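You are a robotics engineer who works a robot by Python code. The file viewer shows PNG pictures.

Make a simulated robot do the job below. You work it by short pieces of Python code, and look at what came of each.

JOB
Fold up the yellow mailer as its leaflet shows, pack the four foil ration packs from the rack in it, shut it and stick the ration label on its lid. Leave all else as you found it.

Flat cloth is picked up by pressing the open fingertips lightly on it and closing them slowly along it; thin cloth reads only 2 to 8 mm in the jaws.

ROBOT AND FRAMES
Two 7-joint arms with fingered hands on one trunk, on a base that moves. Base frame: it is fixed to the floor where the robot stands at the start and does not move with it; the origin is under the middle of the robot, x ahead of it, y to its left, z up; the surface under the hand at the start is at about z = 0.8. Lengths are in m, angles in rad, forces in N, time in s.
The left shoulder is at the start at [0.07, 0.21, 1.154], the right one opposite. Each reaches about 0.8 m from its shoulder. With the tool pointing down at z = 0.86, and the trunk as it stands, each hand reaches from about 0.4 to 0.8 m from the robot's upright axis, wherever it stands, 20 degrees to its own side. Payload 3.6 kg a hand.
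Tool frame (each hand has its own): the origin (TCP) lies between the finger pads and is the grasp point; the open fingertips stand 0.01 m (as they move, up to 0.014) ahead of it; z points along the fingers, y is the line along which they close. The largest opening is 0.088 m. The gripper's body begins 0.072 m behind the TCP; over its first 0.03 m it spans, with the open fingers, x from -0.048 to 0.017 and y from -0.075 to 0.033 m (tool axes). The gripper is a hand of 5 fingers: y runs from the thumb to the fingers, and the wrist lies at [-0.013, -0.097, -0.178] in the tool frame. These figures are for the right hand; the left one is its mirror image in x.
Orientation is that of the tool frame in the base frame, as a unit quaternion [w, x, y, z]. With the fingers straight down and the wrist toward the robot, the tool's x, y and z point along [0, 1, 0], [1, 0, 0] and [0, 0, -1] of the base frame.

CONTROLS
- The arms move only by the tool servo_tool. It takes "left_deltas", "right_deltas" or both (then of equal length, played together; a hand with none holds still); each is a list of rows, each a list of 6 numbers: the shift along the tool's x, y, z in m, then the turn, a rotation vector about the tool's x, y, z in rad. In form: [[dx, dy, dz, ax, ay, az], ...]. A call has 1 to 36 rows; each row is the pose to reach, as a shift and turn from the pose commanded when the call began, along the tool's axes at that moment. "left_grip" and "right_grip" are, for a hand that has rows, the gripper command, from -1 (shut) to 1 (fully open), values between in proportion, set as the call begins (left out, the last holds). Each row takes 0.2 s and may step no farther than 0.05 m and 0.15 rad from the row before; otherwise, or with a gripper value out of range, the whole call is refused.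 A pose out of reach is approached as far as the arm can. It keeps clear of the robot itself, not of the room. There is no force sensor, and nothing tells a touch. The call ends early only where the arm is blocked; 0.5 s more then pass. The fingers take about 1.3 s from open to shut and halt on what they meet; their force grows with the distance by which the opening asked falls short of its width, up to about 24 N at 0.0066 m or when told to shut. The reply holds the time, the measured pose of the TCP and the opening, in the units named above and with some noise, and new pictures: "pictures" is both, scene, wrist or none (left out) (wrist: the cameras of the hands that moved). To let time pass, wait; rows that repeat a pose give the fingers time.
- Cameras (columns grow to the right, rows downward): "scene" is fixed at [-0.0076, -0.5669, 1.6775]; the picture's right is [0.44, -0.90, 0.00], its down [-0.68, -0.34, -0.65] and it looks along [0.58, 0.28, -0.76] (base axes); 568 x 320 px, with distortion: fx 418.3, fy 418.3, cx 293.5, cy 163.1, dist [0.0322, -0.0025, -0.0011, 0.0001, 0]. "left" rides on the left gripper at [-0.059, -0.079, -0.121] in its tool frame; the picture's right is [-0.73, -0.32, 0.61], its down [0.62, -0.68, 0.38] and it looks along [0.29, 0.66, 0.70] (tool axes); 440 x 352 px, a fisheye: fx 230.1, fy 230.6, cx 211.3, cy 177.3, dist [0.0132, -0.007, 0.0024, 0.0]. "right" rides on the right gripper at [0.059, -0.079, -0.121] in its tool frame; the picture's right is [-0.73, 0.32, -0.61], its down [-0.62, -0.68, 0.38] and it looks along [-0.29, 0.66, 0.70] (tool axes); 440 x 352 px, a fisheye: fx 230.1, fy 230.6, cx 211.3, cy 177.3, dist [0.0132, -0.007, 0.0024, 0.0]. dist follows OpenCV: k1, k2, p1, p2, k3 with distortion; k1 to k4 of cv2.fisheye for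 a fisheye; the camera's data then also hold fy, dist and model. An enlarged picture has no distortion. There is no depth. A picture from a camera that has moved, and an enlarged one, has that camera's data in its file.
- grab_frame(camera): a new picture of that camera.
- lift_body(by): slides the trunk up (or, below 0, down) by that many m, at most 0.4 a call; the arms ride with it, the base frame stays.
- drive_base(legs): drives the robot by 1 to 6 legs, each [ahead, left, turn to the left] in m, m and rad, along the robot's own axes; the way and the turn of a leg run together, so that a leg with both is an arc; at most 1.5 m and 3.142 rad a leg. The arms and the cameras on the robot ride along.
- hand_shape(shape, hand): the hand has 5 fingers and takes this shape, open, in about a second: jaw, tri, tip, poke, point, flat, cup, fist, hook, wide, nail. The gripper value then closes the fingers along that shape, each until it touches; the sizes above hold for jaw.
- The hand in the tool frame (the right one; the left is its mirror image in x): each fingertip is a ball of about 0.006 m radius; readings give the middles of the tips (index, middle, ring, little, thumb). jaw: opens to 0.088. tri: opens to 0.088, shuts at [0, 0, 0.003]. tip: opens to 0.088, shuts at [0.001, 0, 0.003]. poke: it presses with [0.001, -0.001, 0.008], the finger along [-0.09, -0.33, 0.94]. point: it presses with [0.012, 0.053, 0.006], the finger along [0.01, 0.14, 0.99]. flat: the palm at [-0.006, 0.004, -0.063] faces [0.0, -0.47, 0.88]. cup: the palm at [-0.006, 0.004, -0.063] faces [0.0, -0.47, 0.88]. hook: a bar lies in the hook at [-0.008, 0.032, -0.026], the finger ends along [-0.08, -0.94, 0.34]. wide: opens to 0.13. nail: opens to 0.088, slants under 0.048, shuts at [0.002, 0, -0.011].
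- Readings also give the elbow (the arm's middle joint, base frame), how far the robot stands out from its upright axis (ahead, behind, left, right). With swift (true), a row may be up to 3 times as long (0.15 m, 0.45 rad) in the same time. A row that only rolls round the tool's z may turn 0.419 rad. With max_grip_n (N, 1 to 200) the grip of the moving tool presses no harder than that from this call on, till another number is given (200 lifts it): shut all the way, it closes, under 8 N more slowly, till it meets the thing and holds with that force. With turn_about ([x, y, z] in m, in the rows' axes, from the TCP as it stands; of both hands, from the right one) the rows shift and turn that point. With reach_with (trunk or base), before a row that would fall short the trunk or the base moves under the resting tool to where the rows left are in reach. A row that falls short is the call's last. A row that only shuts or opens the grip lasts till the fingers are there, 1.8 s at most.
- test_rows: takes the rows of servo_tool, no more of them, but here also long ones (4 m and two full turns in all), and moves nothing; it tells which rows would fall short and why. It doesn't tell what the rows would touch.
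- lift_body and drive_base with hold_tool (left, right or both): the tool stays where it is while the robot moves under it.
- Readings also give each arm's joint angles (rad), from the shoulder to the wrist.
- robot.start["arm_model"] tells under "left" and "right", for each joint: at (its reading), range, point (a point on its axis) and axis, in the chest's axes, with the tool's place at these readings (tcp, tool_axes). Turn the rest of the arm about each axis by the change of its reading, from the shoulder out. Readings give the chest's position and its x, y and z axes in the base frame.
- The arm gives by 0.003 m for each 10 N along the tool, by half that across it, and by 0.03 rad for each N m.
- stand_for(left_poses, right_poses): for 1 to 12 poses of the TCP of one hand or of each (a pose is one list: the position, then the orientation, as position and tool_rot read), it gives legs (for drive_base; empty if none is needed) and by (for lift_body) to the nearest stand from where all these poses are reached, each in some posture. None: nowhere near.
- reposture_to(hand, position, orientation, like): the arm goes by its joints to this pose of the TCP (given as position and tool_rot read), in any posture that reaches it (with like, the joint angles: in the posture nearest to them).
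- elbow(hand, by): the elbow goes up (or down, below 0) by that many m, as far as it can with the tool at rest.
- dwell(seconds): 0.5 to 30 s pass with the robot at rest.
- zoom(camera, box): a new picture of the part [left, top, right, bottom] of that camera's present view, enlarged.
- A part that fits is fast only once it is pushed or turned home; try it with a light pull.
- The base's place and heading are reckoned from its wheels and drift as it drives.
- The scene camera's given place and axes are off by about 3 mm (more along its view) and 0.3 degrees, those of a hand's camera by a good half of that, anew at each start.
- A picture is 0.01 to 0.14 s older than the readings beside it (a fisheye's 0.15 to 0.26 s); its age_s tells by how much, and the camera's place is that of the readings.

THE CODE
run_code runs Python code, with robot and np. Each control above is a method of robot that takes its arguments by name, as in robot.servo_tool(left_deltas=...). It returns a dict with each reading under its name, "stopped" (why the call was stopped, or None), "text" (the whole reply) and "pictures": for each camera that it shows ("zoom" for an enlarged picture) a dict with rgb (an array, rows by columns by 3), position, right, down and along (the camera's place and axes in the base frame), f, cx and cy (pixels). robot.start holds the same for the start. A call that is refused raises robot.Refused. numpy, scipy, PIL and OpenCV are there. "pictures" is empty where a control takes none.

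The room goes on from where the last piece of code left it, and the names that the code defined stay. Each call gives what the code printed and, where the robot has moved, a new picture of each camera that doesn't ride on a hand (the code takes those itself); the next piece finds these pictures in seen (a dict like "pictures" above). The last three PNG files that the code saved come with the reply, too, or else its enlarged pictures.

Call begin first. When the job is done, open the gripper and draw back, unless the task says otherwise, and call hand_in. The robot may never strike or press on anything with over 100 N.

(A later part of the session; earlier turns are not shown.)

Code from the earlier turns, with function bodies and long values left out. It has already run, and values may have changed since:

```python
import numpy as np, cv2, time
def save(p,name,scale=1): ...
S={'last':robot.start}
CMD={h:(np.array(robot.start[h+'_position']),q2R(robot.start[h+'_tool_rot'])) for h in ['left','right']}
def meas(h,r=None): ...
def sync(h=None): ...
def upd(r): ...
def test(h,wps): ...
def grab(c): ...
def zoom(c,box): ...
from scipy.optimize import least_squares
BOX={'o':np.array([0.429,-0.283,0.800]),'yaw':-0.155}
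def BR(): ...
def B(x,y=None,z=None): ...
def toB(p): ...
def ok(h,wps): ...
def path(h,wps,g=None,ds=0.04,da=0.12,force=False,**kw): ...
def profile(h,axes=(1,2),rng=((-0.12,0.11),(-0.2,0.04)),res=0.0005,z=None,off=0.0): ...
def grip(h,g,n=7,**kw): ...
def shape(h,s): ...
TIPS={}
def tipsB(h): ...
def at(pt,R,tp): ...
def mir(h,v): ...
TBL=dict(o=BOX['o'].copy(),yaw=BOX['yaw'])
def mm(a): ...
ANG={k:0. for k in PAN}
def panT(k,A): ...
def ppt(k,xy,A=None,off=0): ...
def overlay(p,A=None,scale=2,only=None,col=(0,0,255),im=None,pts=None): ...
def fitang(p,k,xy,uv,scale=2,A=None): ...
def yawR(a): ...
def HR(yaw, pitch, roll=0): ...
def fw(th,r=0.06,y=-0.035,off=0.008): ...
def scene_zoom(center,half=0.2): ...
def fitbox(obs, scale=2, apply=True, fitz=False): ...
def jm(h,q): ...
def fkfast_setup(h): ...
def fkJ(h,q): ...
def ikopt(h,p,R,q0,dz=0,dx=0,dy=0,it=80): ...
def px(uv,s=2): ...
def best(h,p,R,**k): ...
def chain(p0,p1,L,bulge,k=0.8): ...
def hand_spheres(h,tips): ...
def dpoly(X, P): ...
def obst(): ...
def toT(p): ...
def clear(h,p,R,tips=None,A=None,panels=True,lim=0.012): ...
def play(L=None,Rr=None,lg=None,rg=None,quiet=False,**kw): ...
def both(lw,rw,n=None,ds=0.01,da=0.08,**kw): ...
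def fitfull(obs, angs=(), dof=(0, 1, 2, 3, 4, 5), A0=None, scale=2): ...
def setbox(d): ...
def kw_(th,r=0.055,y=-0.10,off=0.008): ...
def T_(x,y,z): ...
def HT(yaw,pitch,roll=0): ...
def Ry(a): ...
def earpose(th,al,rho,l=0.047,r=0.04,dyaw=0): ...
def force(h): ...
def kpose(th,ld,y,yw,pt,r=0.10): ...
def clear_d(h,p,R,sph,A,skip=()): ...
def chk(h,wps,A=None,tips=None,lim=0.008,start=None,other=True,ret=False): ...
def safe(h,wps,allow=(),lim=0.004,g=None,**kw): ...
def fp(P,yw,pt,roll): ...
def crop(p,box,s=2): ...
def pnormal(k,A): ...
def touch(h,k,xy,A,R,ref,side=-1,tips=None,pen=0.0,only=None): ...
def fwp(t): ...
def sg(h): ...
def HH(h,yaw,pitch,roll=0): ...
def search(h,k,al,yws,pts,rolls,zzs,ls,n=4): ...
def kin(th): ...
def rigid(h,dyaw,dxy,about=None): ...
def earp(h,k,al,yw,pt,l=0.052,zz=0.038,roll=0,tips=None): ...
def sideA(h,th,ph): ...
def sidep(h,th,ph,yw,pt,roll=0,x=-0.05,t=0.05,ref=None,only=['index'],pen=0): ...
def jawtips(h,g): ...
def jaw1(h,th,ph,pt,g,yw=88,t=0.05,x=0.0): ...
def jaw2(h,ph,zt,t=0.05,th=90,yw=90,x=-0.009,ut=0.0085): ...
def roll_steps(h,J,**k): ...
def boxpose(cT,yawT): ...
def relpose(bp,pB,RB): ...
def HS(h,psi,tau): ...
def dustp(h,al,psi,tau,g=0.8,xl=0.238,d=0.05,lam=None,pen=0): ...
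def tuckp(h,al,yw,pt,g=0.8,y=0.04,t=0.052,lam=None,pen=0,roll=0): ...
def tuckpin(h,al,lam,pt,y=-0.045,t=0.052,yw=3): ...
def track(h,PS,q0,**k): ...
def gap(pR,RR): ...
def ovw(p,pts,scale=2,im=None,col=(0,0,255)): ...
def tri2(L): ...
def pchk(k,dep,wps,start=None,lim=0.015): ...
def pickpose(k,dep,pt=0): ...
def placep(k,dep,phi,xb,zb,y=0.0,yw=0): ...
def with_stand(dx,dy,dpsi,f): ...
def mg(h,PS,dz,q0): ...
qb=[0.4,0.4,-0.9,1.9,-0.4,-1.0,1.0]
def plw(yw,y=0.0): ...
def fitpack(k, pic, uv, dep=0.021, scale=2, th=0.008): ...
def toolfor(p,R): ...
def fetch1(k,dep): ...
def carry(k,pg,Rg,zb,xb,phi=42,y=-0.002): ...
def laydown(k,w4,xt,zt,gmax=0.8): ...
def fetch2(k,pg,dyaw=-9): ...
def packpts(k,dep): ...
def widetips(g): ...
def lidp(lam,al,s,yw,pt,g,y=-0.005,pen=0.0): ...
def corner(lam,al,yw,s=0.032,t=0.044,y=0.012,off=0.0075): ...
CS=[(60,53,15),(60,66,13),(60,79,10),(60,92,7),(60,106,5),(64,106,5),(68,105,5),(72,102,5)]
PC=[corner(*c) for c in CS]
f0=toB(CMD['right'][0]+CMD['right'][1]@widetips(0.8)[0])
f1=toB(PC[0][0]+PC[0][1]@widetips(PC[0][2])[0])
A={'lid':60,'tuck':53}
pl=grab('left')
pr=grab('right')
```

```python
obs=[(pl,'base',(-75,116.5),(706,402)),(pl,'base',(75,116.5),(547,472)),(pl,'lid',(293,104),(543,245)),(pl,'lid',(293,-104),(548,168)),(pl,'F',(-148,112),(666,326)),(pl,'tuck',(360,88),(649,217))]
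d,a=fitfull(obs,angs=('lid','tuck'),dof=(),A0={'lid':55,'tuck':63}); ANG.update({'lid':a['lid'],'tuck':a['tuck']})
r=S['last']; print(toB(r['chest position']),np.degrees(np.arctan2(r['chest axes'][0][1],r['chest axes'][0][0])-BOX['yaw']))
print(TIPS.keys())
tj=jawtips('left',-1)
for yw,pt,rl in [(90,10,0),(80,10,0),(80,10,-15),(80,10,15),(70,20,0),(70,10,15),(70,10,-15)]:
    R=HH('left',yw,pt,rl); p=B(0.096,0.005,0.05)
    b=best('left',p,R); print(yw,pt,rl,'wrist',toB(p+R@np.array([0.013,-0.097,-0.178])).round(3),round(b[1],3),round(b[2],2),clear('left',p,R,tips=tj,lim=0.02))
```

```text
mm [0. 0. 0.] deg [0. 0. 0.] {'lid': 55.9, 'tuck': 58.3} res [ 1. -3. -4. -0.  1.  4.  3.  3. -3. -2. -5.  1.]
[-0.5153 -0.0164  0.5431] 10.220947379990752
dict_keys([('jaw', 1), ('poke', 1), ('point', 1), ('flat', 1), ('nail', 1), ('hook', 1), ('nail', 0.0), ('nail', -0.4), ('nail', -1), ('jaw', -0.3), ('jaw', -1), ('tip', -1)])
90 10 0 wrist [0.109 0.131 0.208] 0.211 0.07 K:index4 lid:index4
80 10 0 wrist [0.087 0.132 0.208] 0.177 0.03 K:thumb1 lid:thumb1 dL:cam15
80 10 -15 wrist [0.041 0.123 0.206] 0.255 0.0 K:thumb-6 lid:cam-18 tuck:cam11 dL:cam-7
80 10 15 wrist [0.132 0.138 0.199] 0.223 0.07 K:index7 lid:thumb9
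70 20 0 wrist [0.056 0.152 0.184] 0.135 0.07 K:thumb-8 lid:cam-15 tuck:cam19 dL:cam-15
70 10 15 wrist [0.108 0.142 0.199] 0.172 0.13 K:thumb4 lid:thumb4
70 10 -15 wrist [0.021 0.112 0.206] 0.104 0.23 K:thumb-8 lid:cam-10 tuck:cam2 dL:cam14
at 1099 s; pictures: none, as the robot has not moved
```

```python
ft=tipsB('right')[0]; R=HR(17,0)
path('right',[(at(ft+[0,0,0.002],R,widetips(0.5)[0]),R)]*2,g=0.5,ds=0.005,quiet=True)
path('right',[(at(ft+[0,0,0.004],R,widetips(0.85)[0]),R)]*2,g=0.85,ds=0.005,quiet=True)
w=[(at([0.008,0.012,0.175],HR(18,3),widetips(0.85)[0]),HR(18,3)),(at([0.03,0.005,0.205],HR(20,7),widetips(0.85)[0]),HR(20,7)),(at([0.045,-0.02,0.265],HR(24,14),widetips(0.85)[0]),HR(24,14))]
print(test('right',w).split('\n')[0])
path('right',w,ds=0.006,da=0.04,quiet=True); upd(robot.dwell(seconds=0.7))
A={'lid':35,'tuck':55}
pl=grab('left'); pr=grab('right'); save(overlay(pl,A),'left'); save(overlay(pr,A),'right')
```

```text
every row is in reach
at 1107 s; pictures: scene, left.png, right.png
```

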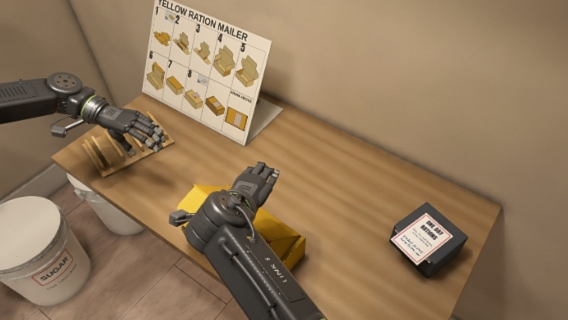

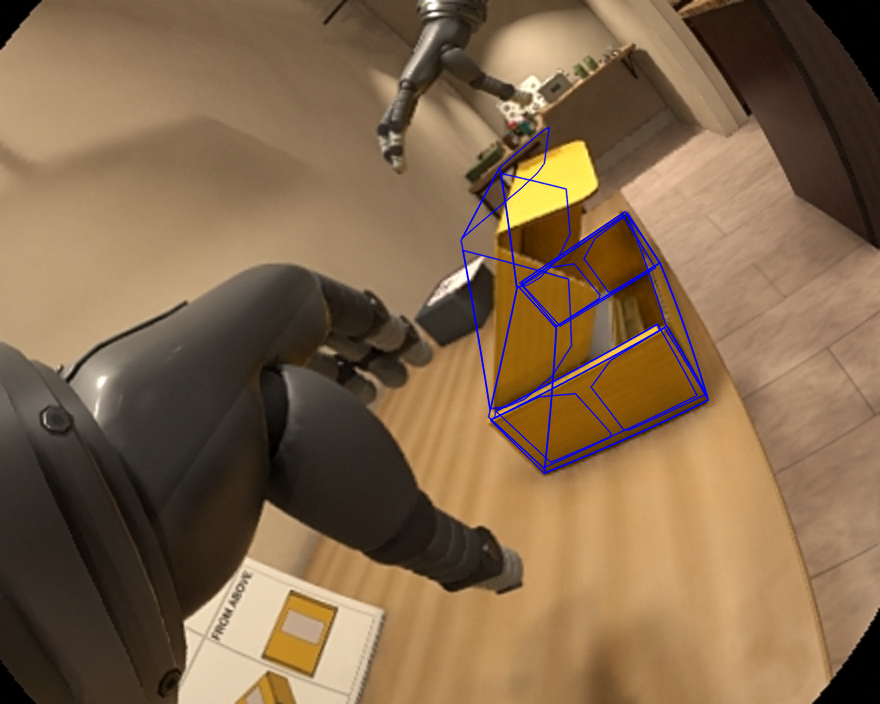

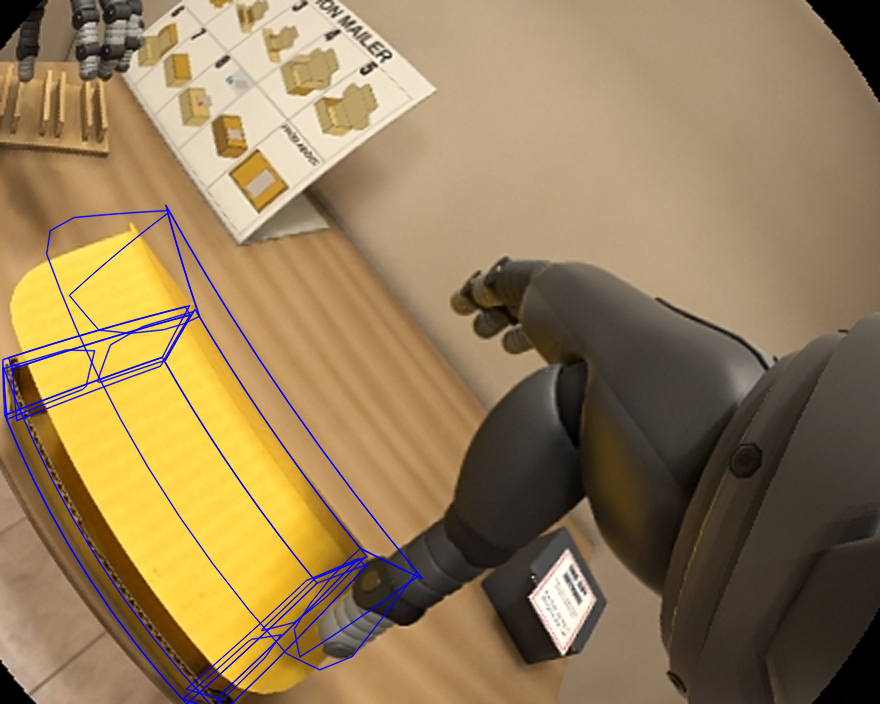

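```python
obs=[(pl,'lid',(293,104),(498,230)),(pl,'lid',(293,-104),(521,160)),(pl,'tuck',(360,88),(597,186)),(pl,'tuck',(360,-88),(583,141)),(pr,'lid',(293,104),(132,225)),(pr,'tuck',(360,88),(12,290))]
d,a=fitfull(obs,angs=('lid','tuck'),dof=(),A0={'lid':45,'tuck':55}); ANG.update({'lid':a['lid'],'tuck':a['tuck']})
print(TIPS[('poke',1)],TIPS[('point',1)])
tpk=np.array(TIPS[('poke',1)])
def guide(lam,al,yw,pt,t=0.048,y=0.0,tips=None,ref=0,off=0.0075):
    A={**ANG,'lid':lam,'tuck':al}; R=HR(yw,pt); return at(ppt('tuck',[0.293+t,y],A,-off),R,tips[ref]),R
GS=[(45,54),(52,62),(57,75),(60,90),(61,105),(65,105),(69,104)]
PB=[(B(0.097,0.005,0.05),HH('left',82,10)),(B(0.11,0.005,0.11),HH('left',82,10))]
for dx,dy,dps in [(0,0,-20),(0,0,-30),(0.03,0,-25),(0.03,0.04,-30),(0.05,0,-15)]:
    def f():
        o=[]
        for dz in (-0.06,-0.12,-0.17):
            o.append((mg('left',PB,dz,[1.2,0.5,-1.6,0.9,1.4,-0.6,-0.6]),mg('right',[guide(l,al,30,30+0.3*(l+al-100),tips=tpk) for l,al in GS],dz,qb)))
        return o
    print((dx,dy,dps),with_stand(dx,dy,dps,f))
```

```text
mm [0. 0. 0.] deg [0. 0. 0.] {'lid': 43.2, 'tuck': 59.3} res [-4. 10. -1.  6. -9.  2. -5. -0. -4.  2. -4.  6.]
[[-0.0007, 0.0043, 0.0038], [0.0068, -0.0032, -0.0348], [0.0204, -0.0059, -0.0419], [0.0324, -0.0069, -0.0471], [-0.0096, 0.0017, -0.032]] [[-0.0122, 0.053, 0.0005], [0.0086, -0.0069, -0.0444], [0.0209, -0.0087, -0.0484], [0.0306, -0.0087, -0.0499], [-0.0146, 0.0293, -0.0229]]
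(0, 0, -20) [(0.56, 0.44), (0.55, 0.32), (0.52, 0.24)]
(0, 0, -30) [(0.64, -0.2), (0.62, 0.42), (0.58, 0.36)]
(0.03, 0, -25) [(0.69, 0.4), (0.66, 0.28), (0.62, 0.2)]
(0.03, 0.04, -30) [(0.74, 0.43), (0.71, 0.31), (0.66, 0.23)]
(0.05, 0, -15) [(0.66, 0.23), (0.64, 0.1), (0.6, 0.02)]
at 1107 s; pictures: none, as the robot has not moved
```

```python
safe('right',[(B(-0.03,-0.10,0.29),HR(35,25))],ds=0.03,quiet=True)
safe('left',[(B(-0.10,0.40,0.27),HH('left',55,20))],ds=0.03,quiet=True)
shape('right','poke'); grip('left',-1,n=5,quiet=True,max_grip_n=10)
T0=(dict(TBL),dict(BOX))
r=upd(robot.drive_base(legs=[[0,0,np.radians(-22)]])); print(r['stopped'],r['robot x, y, heading']); sync()
r=upd(robot.lift_body(by=-0.07)); sync()
print('chest in B',toB(r['chest position']),'heading rel box',np.degrees(np.arctan2(r['chest axes'][0][1],r['chest axes'][0][0])-BOX['yaw']))
print(toB(meas('left')[0]),toB(meas('right')[0]),r['right_fingertips'],r['left_fingertips'])
pr=grab('right'); pl=grab('left')
save(overlay(pr),'right'); save(overlay(pl),'left')
```

```text
chk right clear
chk left clear
None [-0.1379, -0.1508, -0.416]
chest in B [-0.515  -0.0182  0.4766] heading rel box -11.750724810658918
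[0.0268 0.2126 0.2018] [-0.0976 -0.279   0.2201] [[0.0021, -0.0004, 0.0033], [-0.0076, -0.0034, -0.0389], [-0.0211, -0.0059, -0.0458], [-0.0315, -0.0073, -0.0524], [0.0055, -0.0013, -0.0346]] [[-0.0064, 0.0018, 0.003], [0.0091, 0.0013, 0.0024], [0.0229, 0.0032, -0.0005], [0.036, 0.0031, -0.0098], [-0.0011, -0.0035, 0.0016]]
at 1119 s; pictures: scene, right.png, left.png
```

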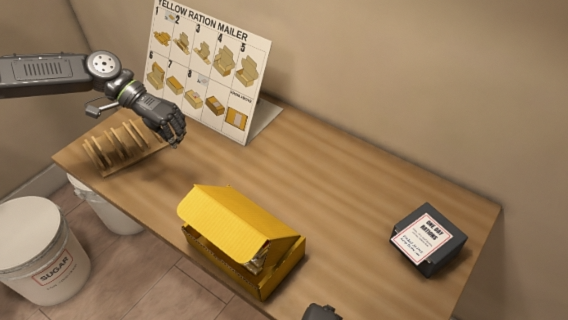

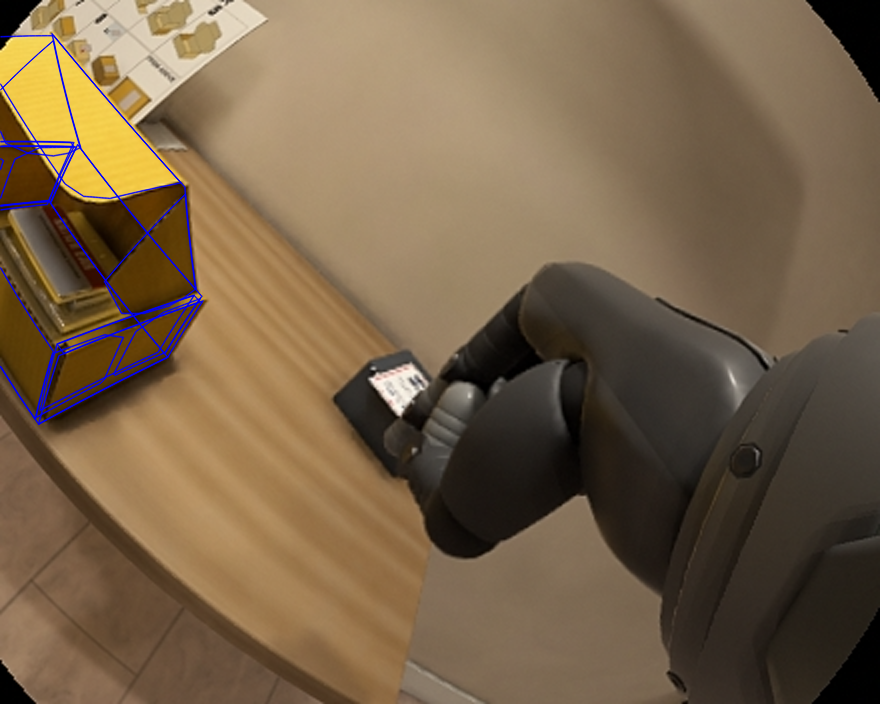

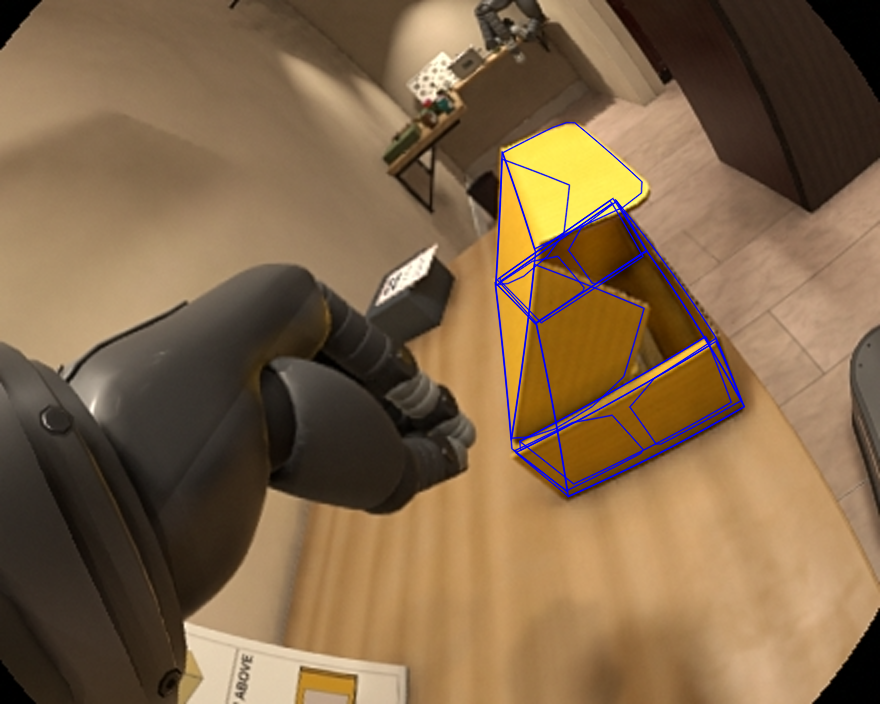

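```python
ANG.update({'lid':44,'tuck':58})
Rb=HH('left',88,8)
for x in (0.096,0.093,0.09): print(x,clear('left',B(x,0.0,0.048),Rb,lim=0.02))
w=[(B(0.10,0.16,0.17),Rb),(B(0.12,0.01,0.13),Rb),(B(0.112,0.0,0.048),Rb),(B(0.097,0.0,0.048),Rb)]
chk('left',w,lim=0.015); print(test('left',w).split('\n')[0])
tpk=np.array(S['last']['right_fingertips'])
GS=[(44,58,25),(51,64,29),(56,76,34),(59,90,40),(60,105,46),(64,106,48),(68,105,48),(72,103,46)]
PG=[guide(l,al,25,pt,t=0.044,y=0.0,tips=tpk) for l,al,pt in GS]
for (l,al,pt),(p,R) in zip(GS,PG):
    A={**ANG,'lid':l,'tuck':al}; print(l,al,toB(p).round(3),ppt('tuck',[0.362,0],A).round(4),clear('right',p,R,A=A,lim=0.015),round(float(best('right',p,R)[2]),2))
p0,R0=PG[0]
wr=[(B(-0.09,-0.12,0.23),HR(25,25)),(p0+[0,0,0.03],R0),(p0+[0,0,0.004],R0)]
chk('right',wr,lim=0.015); print(test('right',wr+PG).split('\n')[0],S['last']['right_joint angles'])
```

```text
0.096 K:thumb3 lid:thumb3 dL:cam5
0.093 K:thumb0 lid:thumb0 dL:cam3
0.09 K:index-2 lid:thumb-2 dL:cam0
chk left K:thumb4@4.0 lid:thumb4@4.0 dL:cam6@4.0
every row is in reach
44 58 [-0.063 -0.002  0.186] [-0.0867  0.      0.171 ] tuck:index0 0.32
51 64 [-0.075 -0.002  0.163] [-0.0946  0.      0.1435] tuck:index0 0.41
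56 76 [-0.078 -0.003  0.141] [-0.0918  0.      0.1162] tuck:index0 0.55
59 90 [-0.074 -0.003  0.124] [-0.0808  0.      0.0965] tuck:index0 0.64
60 105 [-0.066 -0.003  0.115] [-0.0647  0.      0.0863] lid:middle10 tuck:index0 0.74
64 106 [-0.067 -0.003  0.105] [-0.0639  0.      0.0761] lid:middle7 tuck:index0 0.76
68 105 [-0.069 -0.003  0.095] [-0.0648  0.      0.0664] F:index11 lid:middle5 tuck:index0 0.77
72 103 [-0.072 -0.003  0.085] [-0.0661  0.      0.0567] F:index2 lid:middle3 tuck:index0 0.76
chk right tuck:index4@3.0
every row is in reach [0.639, 1.227, -1.093, 2.34, 0.157, -0.714, 1.112]
at 1119 s; pictures: scene
```

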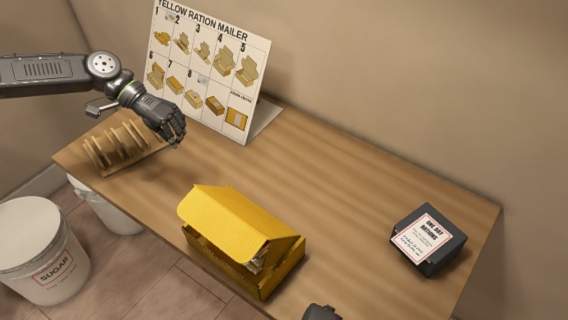

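```python
Rb=HH('left',90,8,9)
for x in (0.092,0.089,0.086): print(x,clear('left',B(x,0.0,0.05),Rb,lim=0.03))
w=[(B(0.10,0.16,0.17),Rb),(B(0.12,0.01,0.13),Rb),(B(0.108,0.0,0.05),Rb),(B(0.090,0.0,0.05),Rb)]
print(test('left',w).split('\n')[0],best('left',*w[-1])[1:3])
safe('left',w[:3],ds=0.02,quiet=True); force('left')
safe('right',wr[:2],ds=0.025,quiet=True); force('right')
pr=grab('right'); pl=grab('left')
save(overlay(pr),'right'); save(overlay(pl),'left')
```

```text
0.092 K:index1 lid:index3 dL:cam26
0.089 K:index-2 lid:index0 dL:cam24
0.086 K:index-5 lid:index-3 dL:cam22
left hand would fall short: row 3 (row 3: the arm is stretched; short by 0.051 m and 0.0 rad; another posture of the arm reaches the last pose; with reach_with the robot looks for a place from which the rows are in reach) (np.float64(0.000570001181854024), np.float64(0.15995083651459363))
chk left clear
left hand would fall short: row 3 (row 3: the arm is stretched; short by 0.051 m and 0.0 rad; the last pose is in reach with the trunk moved by -0.05 m; with reach_with the robot looks for a place from which the rows are in reach)
Traceback (most recent call last):
  File "code238", line 5, in <module>
    safe('left',w[:3],ds=0.02,quiet=True); force('left')
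    ~~~~^^^^^^^^^^^^^^^^^^^^^^^^^^^^^^^^^
  File "code73", line 30, in safe
    return path(h,wps,g=g,**kw)
  File "code12", line 8, in path
    if not force and not ok(h,wps): raise RuntimeError('not reachable')
                                    ^^^^^^^^^^^^^^^^^^^^^^^^^^^^^^^^^^^
RuntimeError: not reachable
at 1119 s; pictures: scene
```

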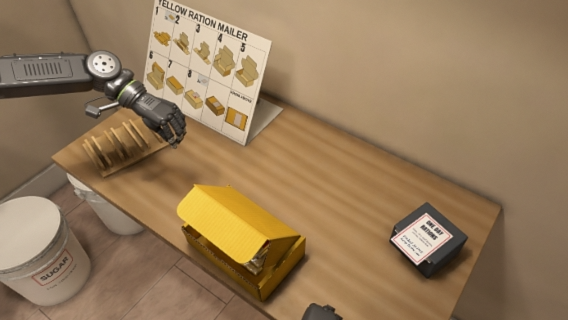

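```python
r=upd(robot.lift_body(by=-0.06)); sync(); print(r['chest position'],toB(meas('left')[0]),toB(meas('right')[0]))
Rb=HH('left',90,8,5)
for x in (0.095,0.092): print(x,clear('left',B(x,0.0,0.05),Rb,lim=0.03))
w=[(B(0.09,0.17,0.16),Rb),(B(0.112,0.01,0.12),Rb),(B(0.104,0.0,0.05),Rb),(B(0.092,0.0,0.05),Rb)]
print(test('left',w).split('\n')[0],best('left',*w[-2])[1:3]); chk('left',w[:3],lim=0.015)
print(test('right',wr+PG).split('\n')[0],[round(float(best('right',p,R)[2]),2) for p,R in wr+PG]); chk('right',wr,lim=0.015);
```

```text
[-0.1359, -0.1529, 1.215] [0.0259 0.2139 0.1421] [-0.0975 -0.2799  0.1615]
0.095 K:index4 lid:index5 dL:cam20
0.092 K:index1 lid:index2 dL:cam17
every row is in reach (np.float64(3.188872858294072e-16), np.float64(0.4189504248351268))
chk left K:index13@3.0 lid:index13@3.0
every row is in reach [0.1, 0.23, 0.23, 0.23, 0.25, 0.39, 0.47, 0.55, 0.59, 0.61, 0.62]
chk right tuck:index4@3.0
at 1120 s; pictures: scene
```

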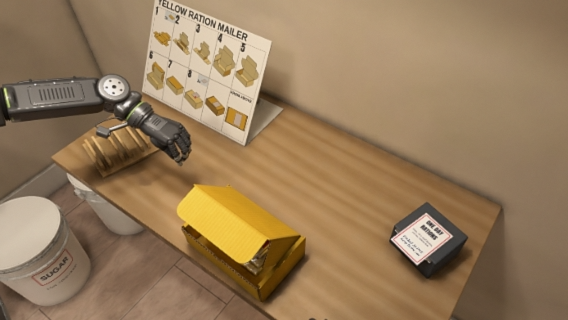

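```python
safe('left',w[:3],ds=0.02,quiet=True); force('left')
path('left',w[3:],ds=0.004,quiet=True); force('left')
wr=[(B(-0.08,-0.20,0.21),HR(30,28)),(B(-0.065,-0.10,0.225),HR(25,27)),(p0+[0,0,0.025],R0)]
safe('right',wr,ds=0.025,quiet=True); force('right')
pr=grab('right'); pl=grab('left')
save(overlay(pr),'right'); save(overlay(pl),'left'); print(S['last']['right_joint angles'],test('right',PG).split('\n')[0])
```

```text
chk left clear
left err(box) [ 0.1 -0.8 -3.1] rot [0.003 0.001 0.003]
left err(box) [ 0.7 -1.5 -3.2] rot [0.005 0.001 0.003]
chk right clear
right err(box) [-2.1  2.5 -2.9] rot [-0.003 -0.004  0.001]
[0.937, 0.312, -1.306, 2.168, 0.161, -1.311, 0.988] every row is in reach
at 1128 s; pictures: scene, right.png, left.png
```

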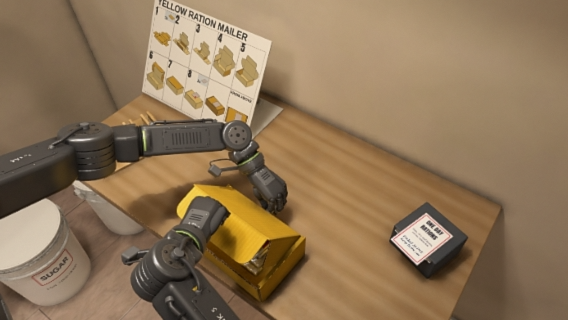

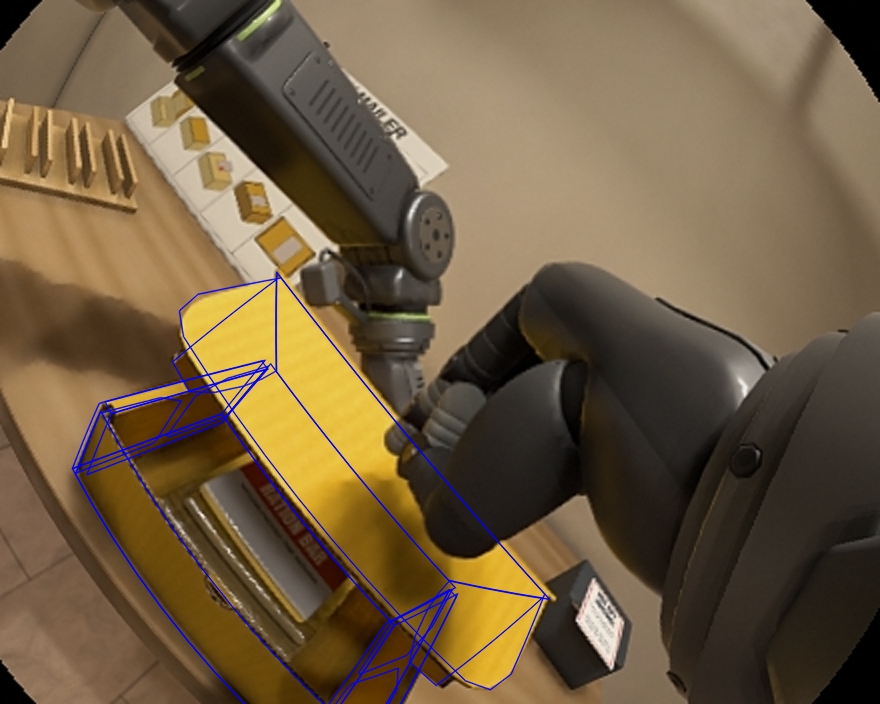

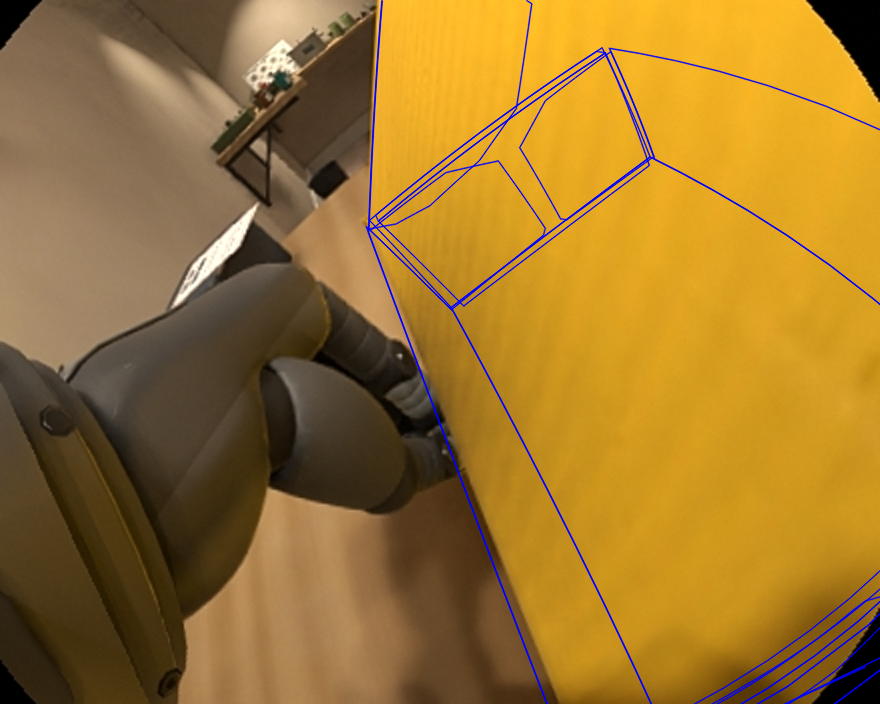

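```python
sync('right'); sync('left')
path('right',[(p0+[0,0,0.003],R0)],ds=0.01,quiet=True)
path('right',PG[:4],ds=0.004,da=0.04,quiet=True); force('right'); force('left'); print(tipsB('right')[0])
A={'lid':59,'tuck':90}
pr=grab('right'); pl=grab('left')
save(overlay(pr,A),'right'); save(overlay(pl,A),'left'); save(zoom('scene',[170,170,330,310]),'z',2)
```

```text
right err(box) [ 0.1 -1.6  0.2] rot [-0.002  0.001  0.003]
left err(box) [-0.4 -0.1  2. ] rot [0. 0. 0.]
[-0.0722 -0.0015  0.1236]
at 1134 s; pictures: scene, right.png, left.png, z.png
```

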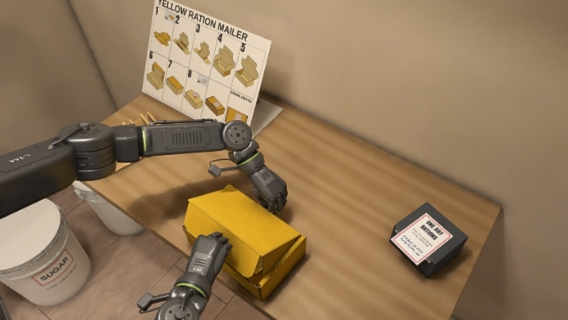

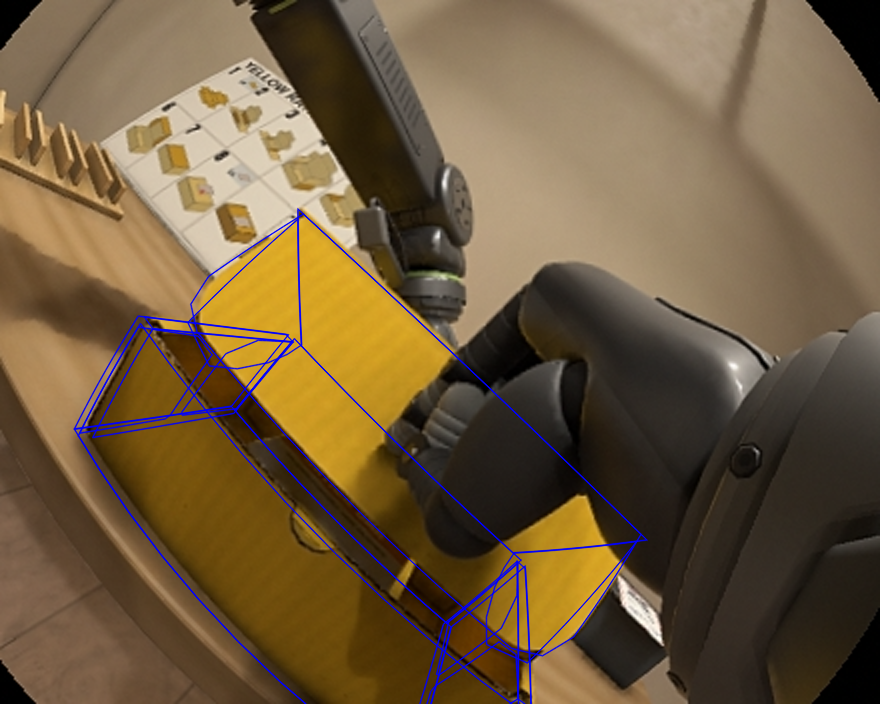

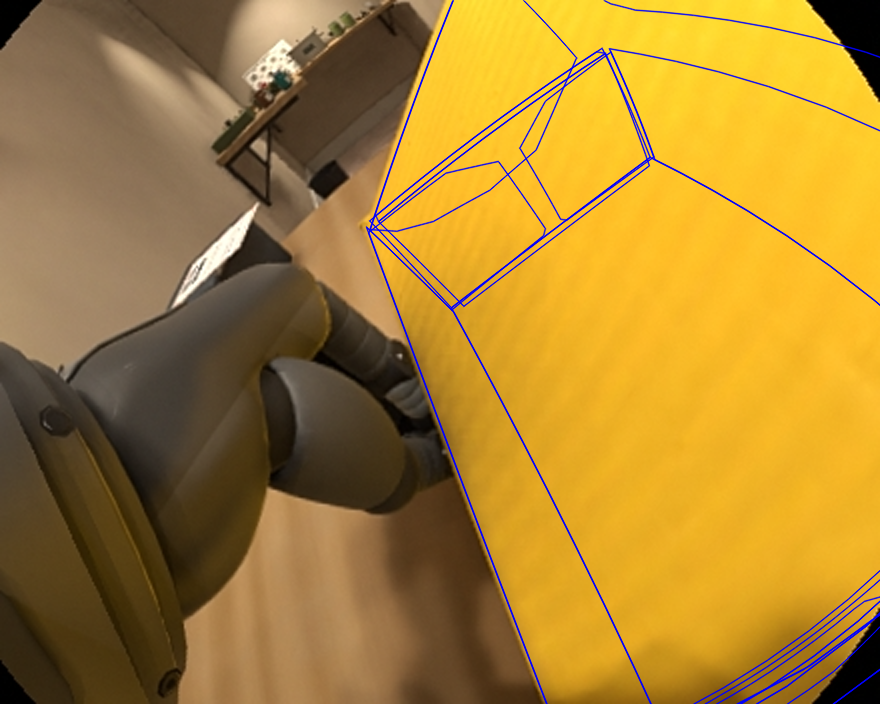

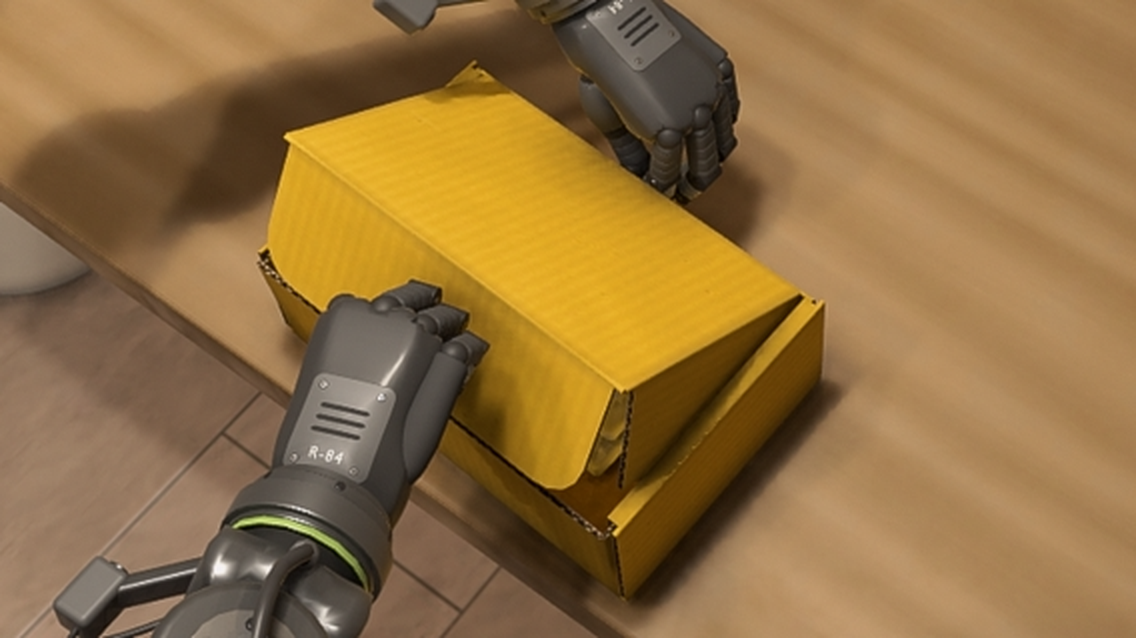

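```python
setbox([2.5,0,0,0,0,0])
GS2=[(60,104,48),(63,106,52),(66,105,54)]
PG=[guide(l,al,25,pt,t=0.044,y=0.0,tips=tpk) for l,al,pt in GS2]
path('right',PG,ds=0.004,da=0.04,quiet=True); force('right'); force('left'); print(tipsB('right')[0])
A={'lid':66,'tuck':105}
pr=grab('right')
save(overlay(pr,A),'right'); save(zoom('scene',[170,170,330,310]),'z',2); save(zoom('right',[30,100,200,270]),'z2',2)
```

```text
right err(box) [-0.7 -1.7  2. ] rot [-0.002  0.001  0.007]
left err(box) [-0.4 -0.2  2. ] rot [0. 0. 0.]
[-0.0677 -0.0017  0.1014]
at 1136 s; pictures: scene, right.png, z.png, z2.png
```

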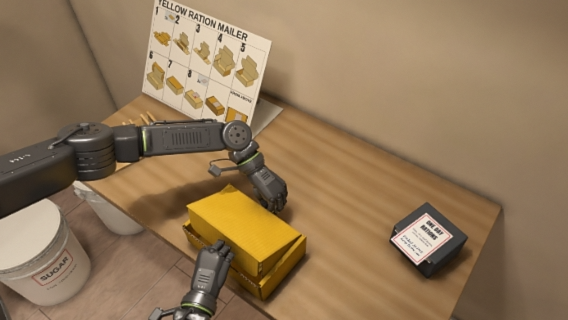

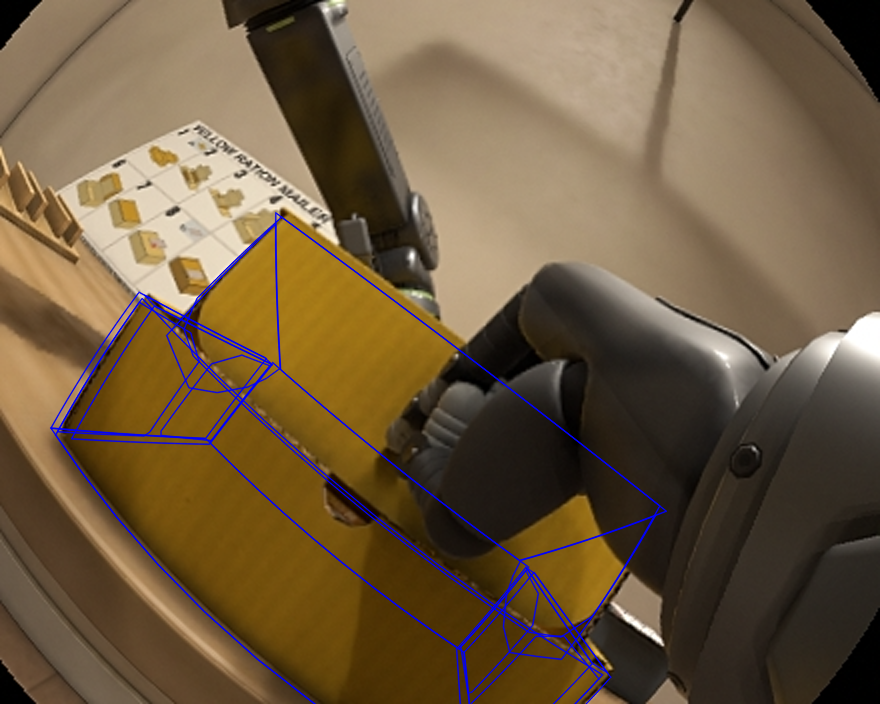

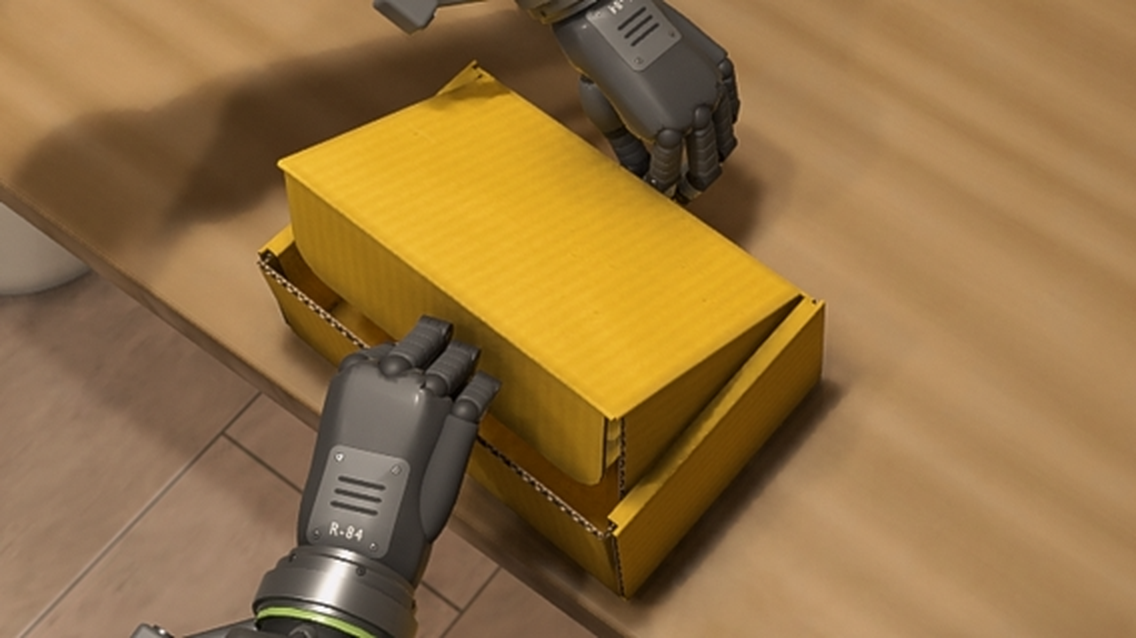

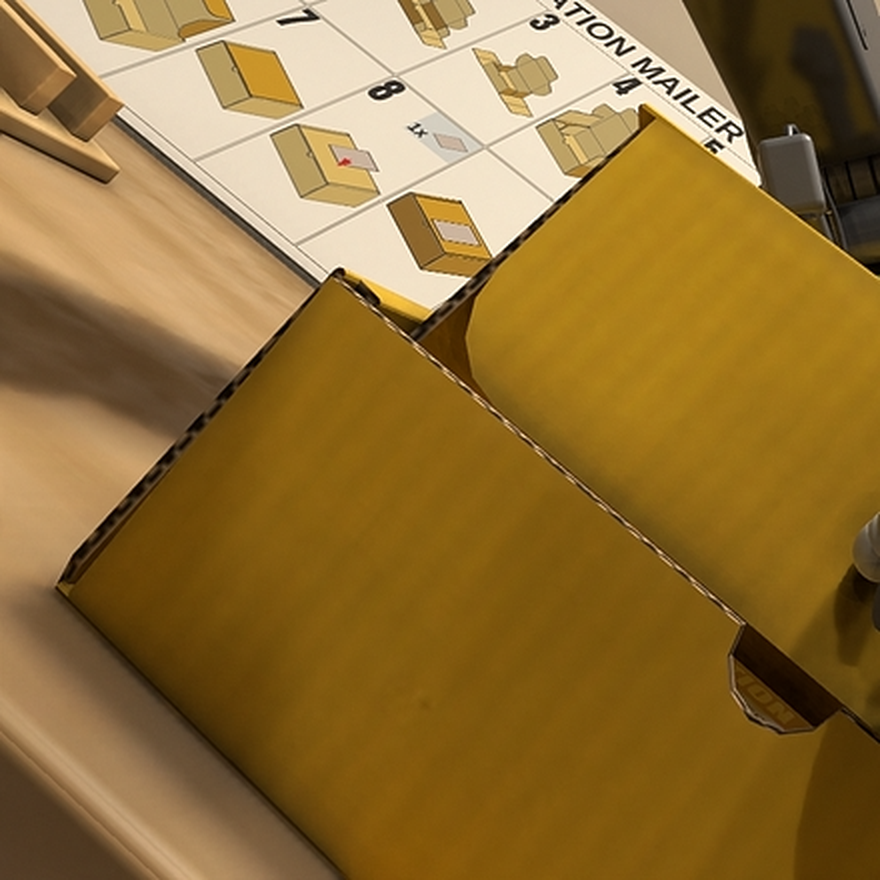

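```python
GS3=[(69,103,54),(72,101,54),(73.5,100,54)]
PG=[guide(l,al,25,pt,t=0.043,y=0.0,tips=tpk) for l,al,pt in GS3]
for (l,al,pt),(p,R) in zip(GS3,PG):
    A={**ANG,'lid':l,'tuck':al}; print(l,al,toB(p).round(3),ppt('tuck',[0.362,0],A).round(4),clear('right',p,R,A=A,lim=0.015))
path('right',PG,ds=0.003,da=0.04,quiet=True); force('right'); print(tipsB('right')[0])
upd(robot.dwell(seconds=1.5))
save(zoom('scene',[170,170,330,310]),'z0',2)
b=toB(CMD['right'][0]); Rr=CMD['right'][1]
path('right',[(B(b[0]-0.007,b[1],b[2]+0.001),Rr),(B(b[0]-0.02,b[1],b[2]+0.006),Rr)],ds=0.003,quiet=True); upd(robot.dwell(seconds=0.7))
A={'lid':73,'tuck':97}
pr=grab('right')
save(overlay(pr,A),'right'); save(zoom('scene',[170,170,330,310]),'z',2)
```

```text
69 103 [-0.071 -0.003  0.093] [-0.067   0.      0.0643] F:index12 lid:middle9 tuck:index-1
72 101 [-0.073 -0.003  0.086] [-0.0685  0.      0.0571] F:index4 lid:middle9 tuck:index-1
73.5 100 [-0.074 -0.003  0.082] [-0.0692  0.      0.0534] F:index1 lid:middle8 tuck:index-1
right err(box) [0.3 0.  0.2] rot [-0.002  0.001  0.007]
[-0.0755 -0.0007  0.08  ]
at 1142 s; pictures: scene, z0.png, right.png, z.png
```

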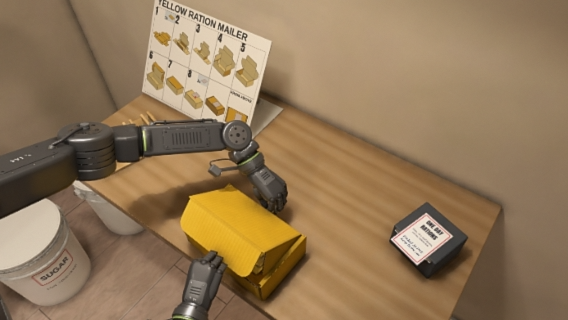

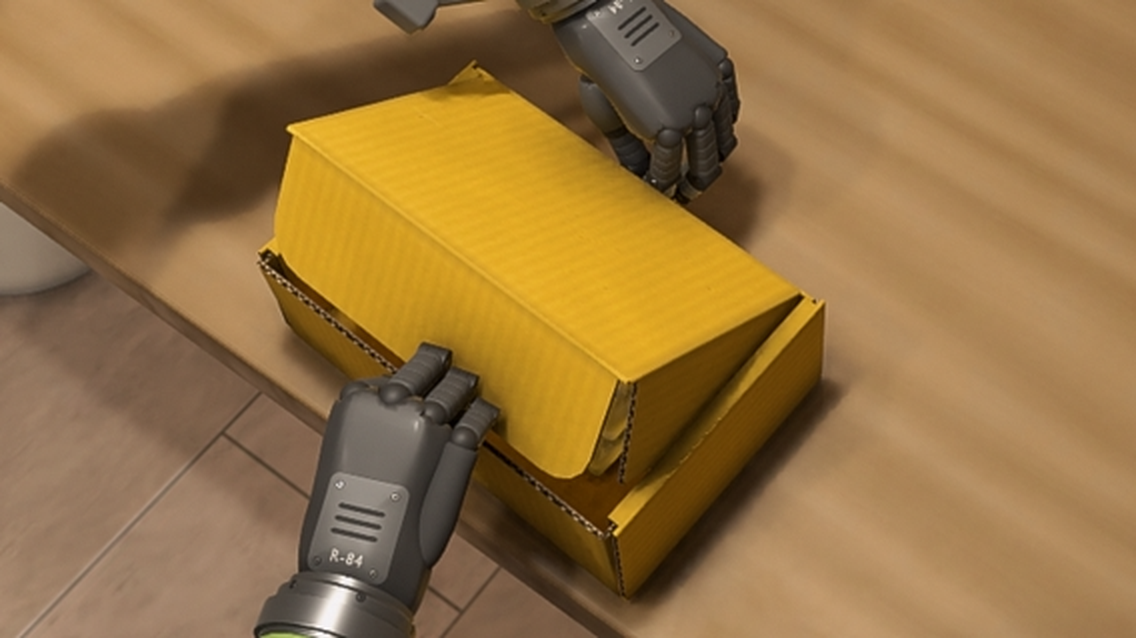

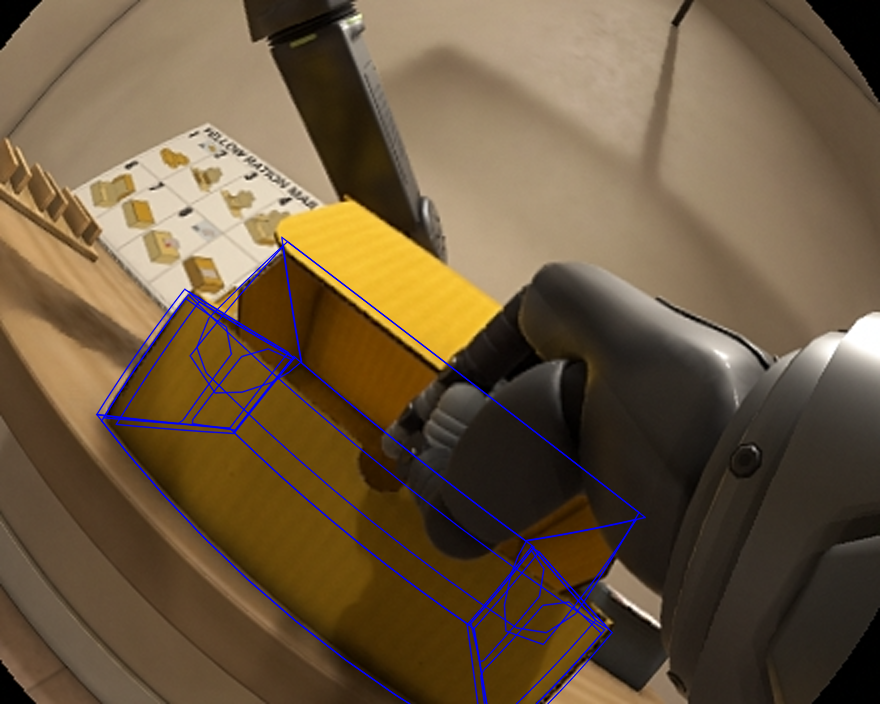

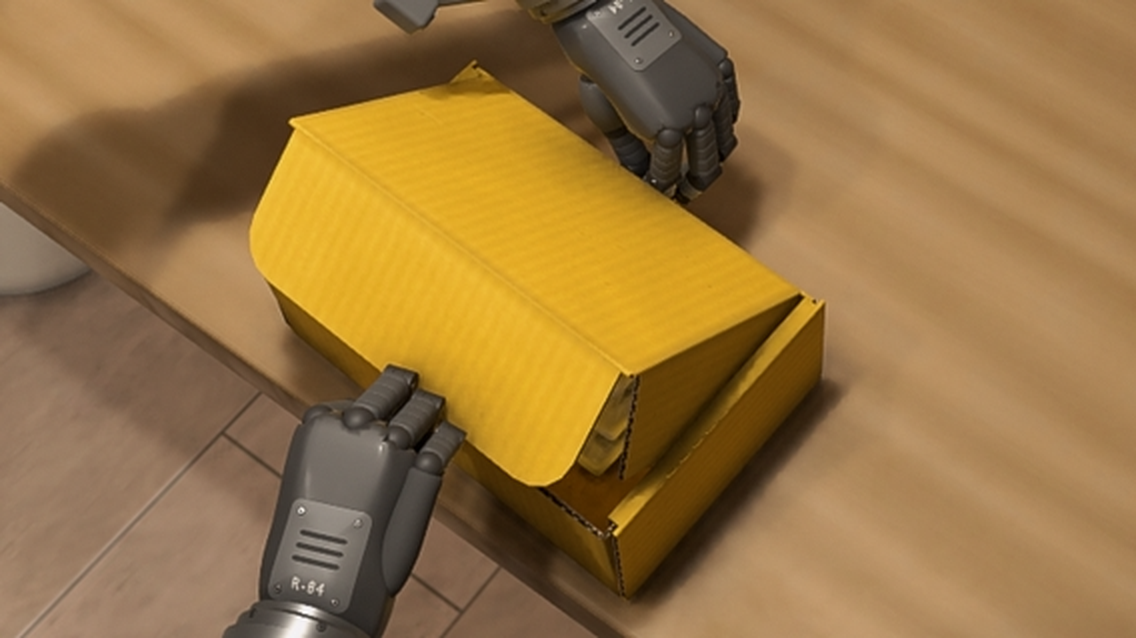

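```python
b=toB(CMD['right'][0])
path('right',[(B(b[0]-0.04,b[1]-0.005,b[2]+0.01),Rr),(B(-0.15,-0.02,0.15),HR(25,42)),(B(-0.09,-0.02,0.20),HR(22,32))],ds=0.015,quiet=True)
shape('right','jaw'); grip('right',0.0,n=6,quiet=True,max_grip_n=20); tj=np.array(S['last']['right_fingertips']); print(tj)
pr=grab('right'); save(overlay(pr,{'lid':57,'tuck':72}),'right'); print(S['last']['right_joint angles'])
```

```text
[[ 0.0054  0.028   0.0044]
 [-0.0094  0.0282  0.0024]
 [-0.023   0.0284  0.0003]
 [-0.036   0.0297 -0.0099]
 [-0.0006 -0.0279  0.0024]]
[0.709, 0.379, -1.251, 2.285, -0.103, -1.272, 0.951]
at 1149 s; pictures: scene, right.png
```

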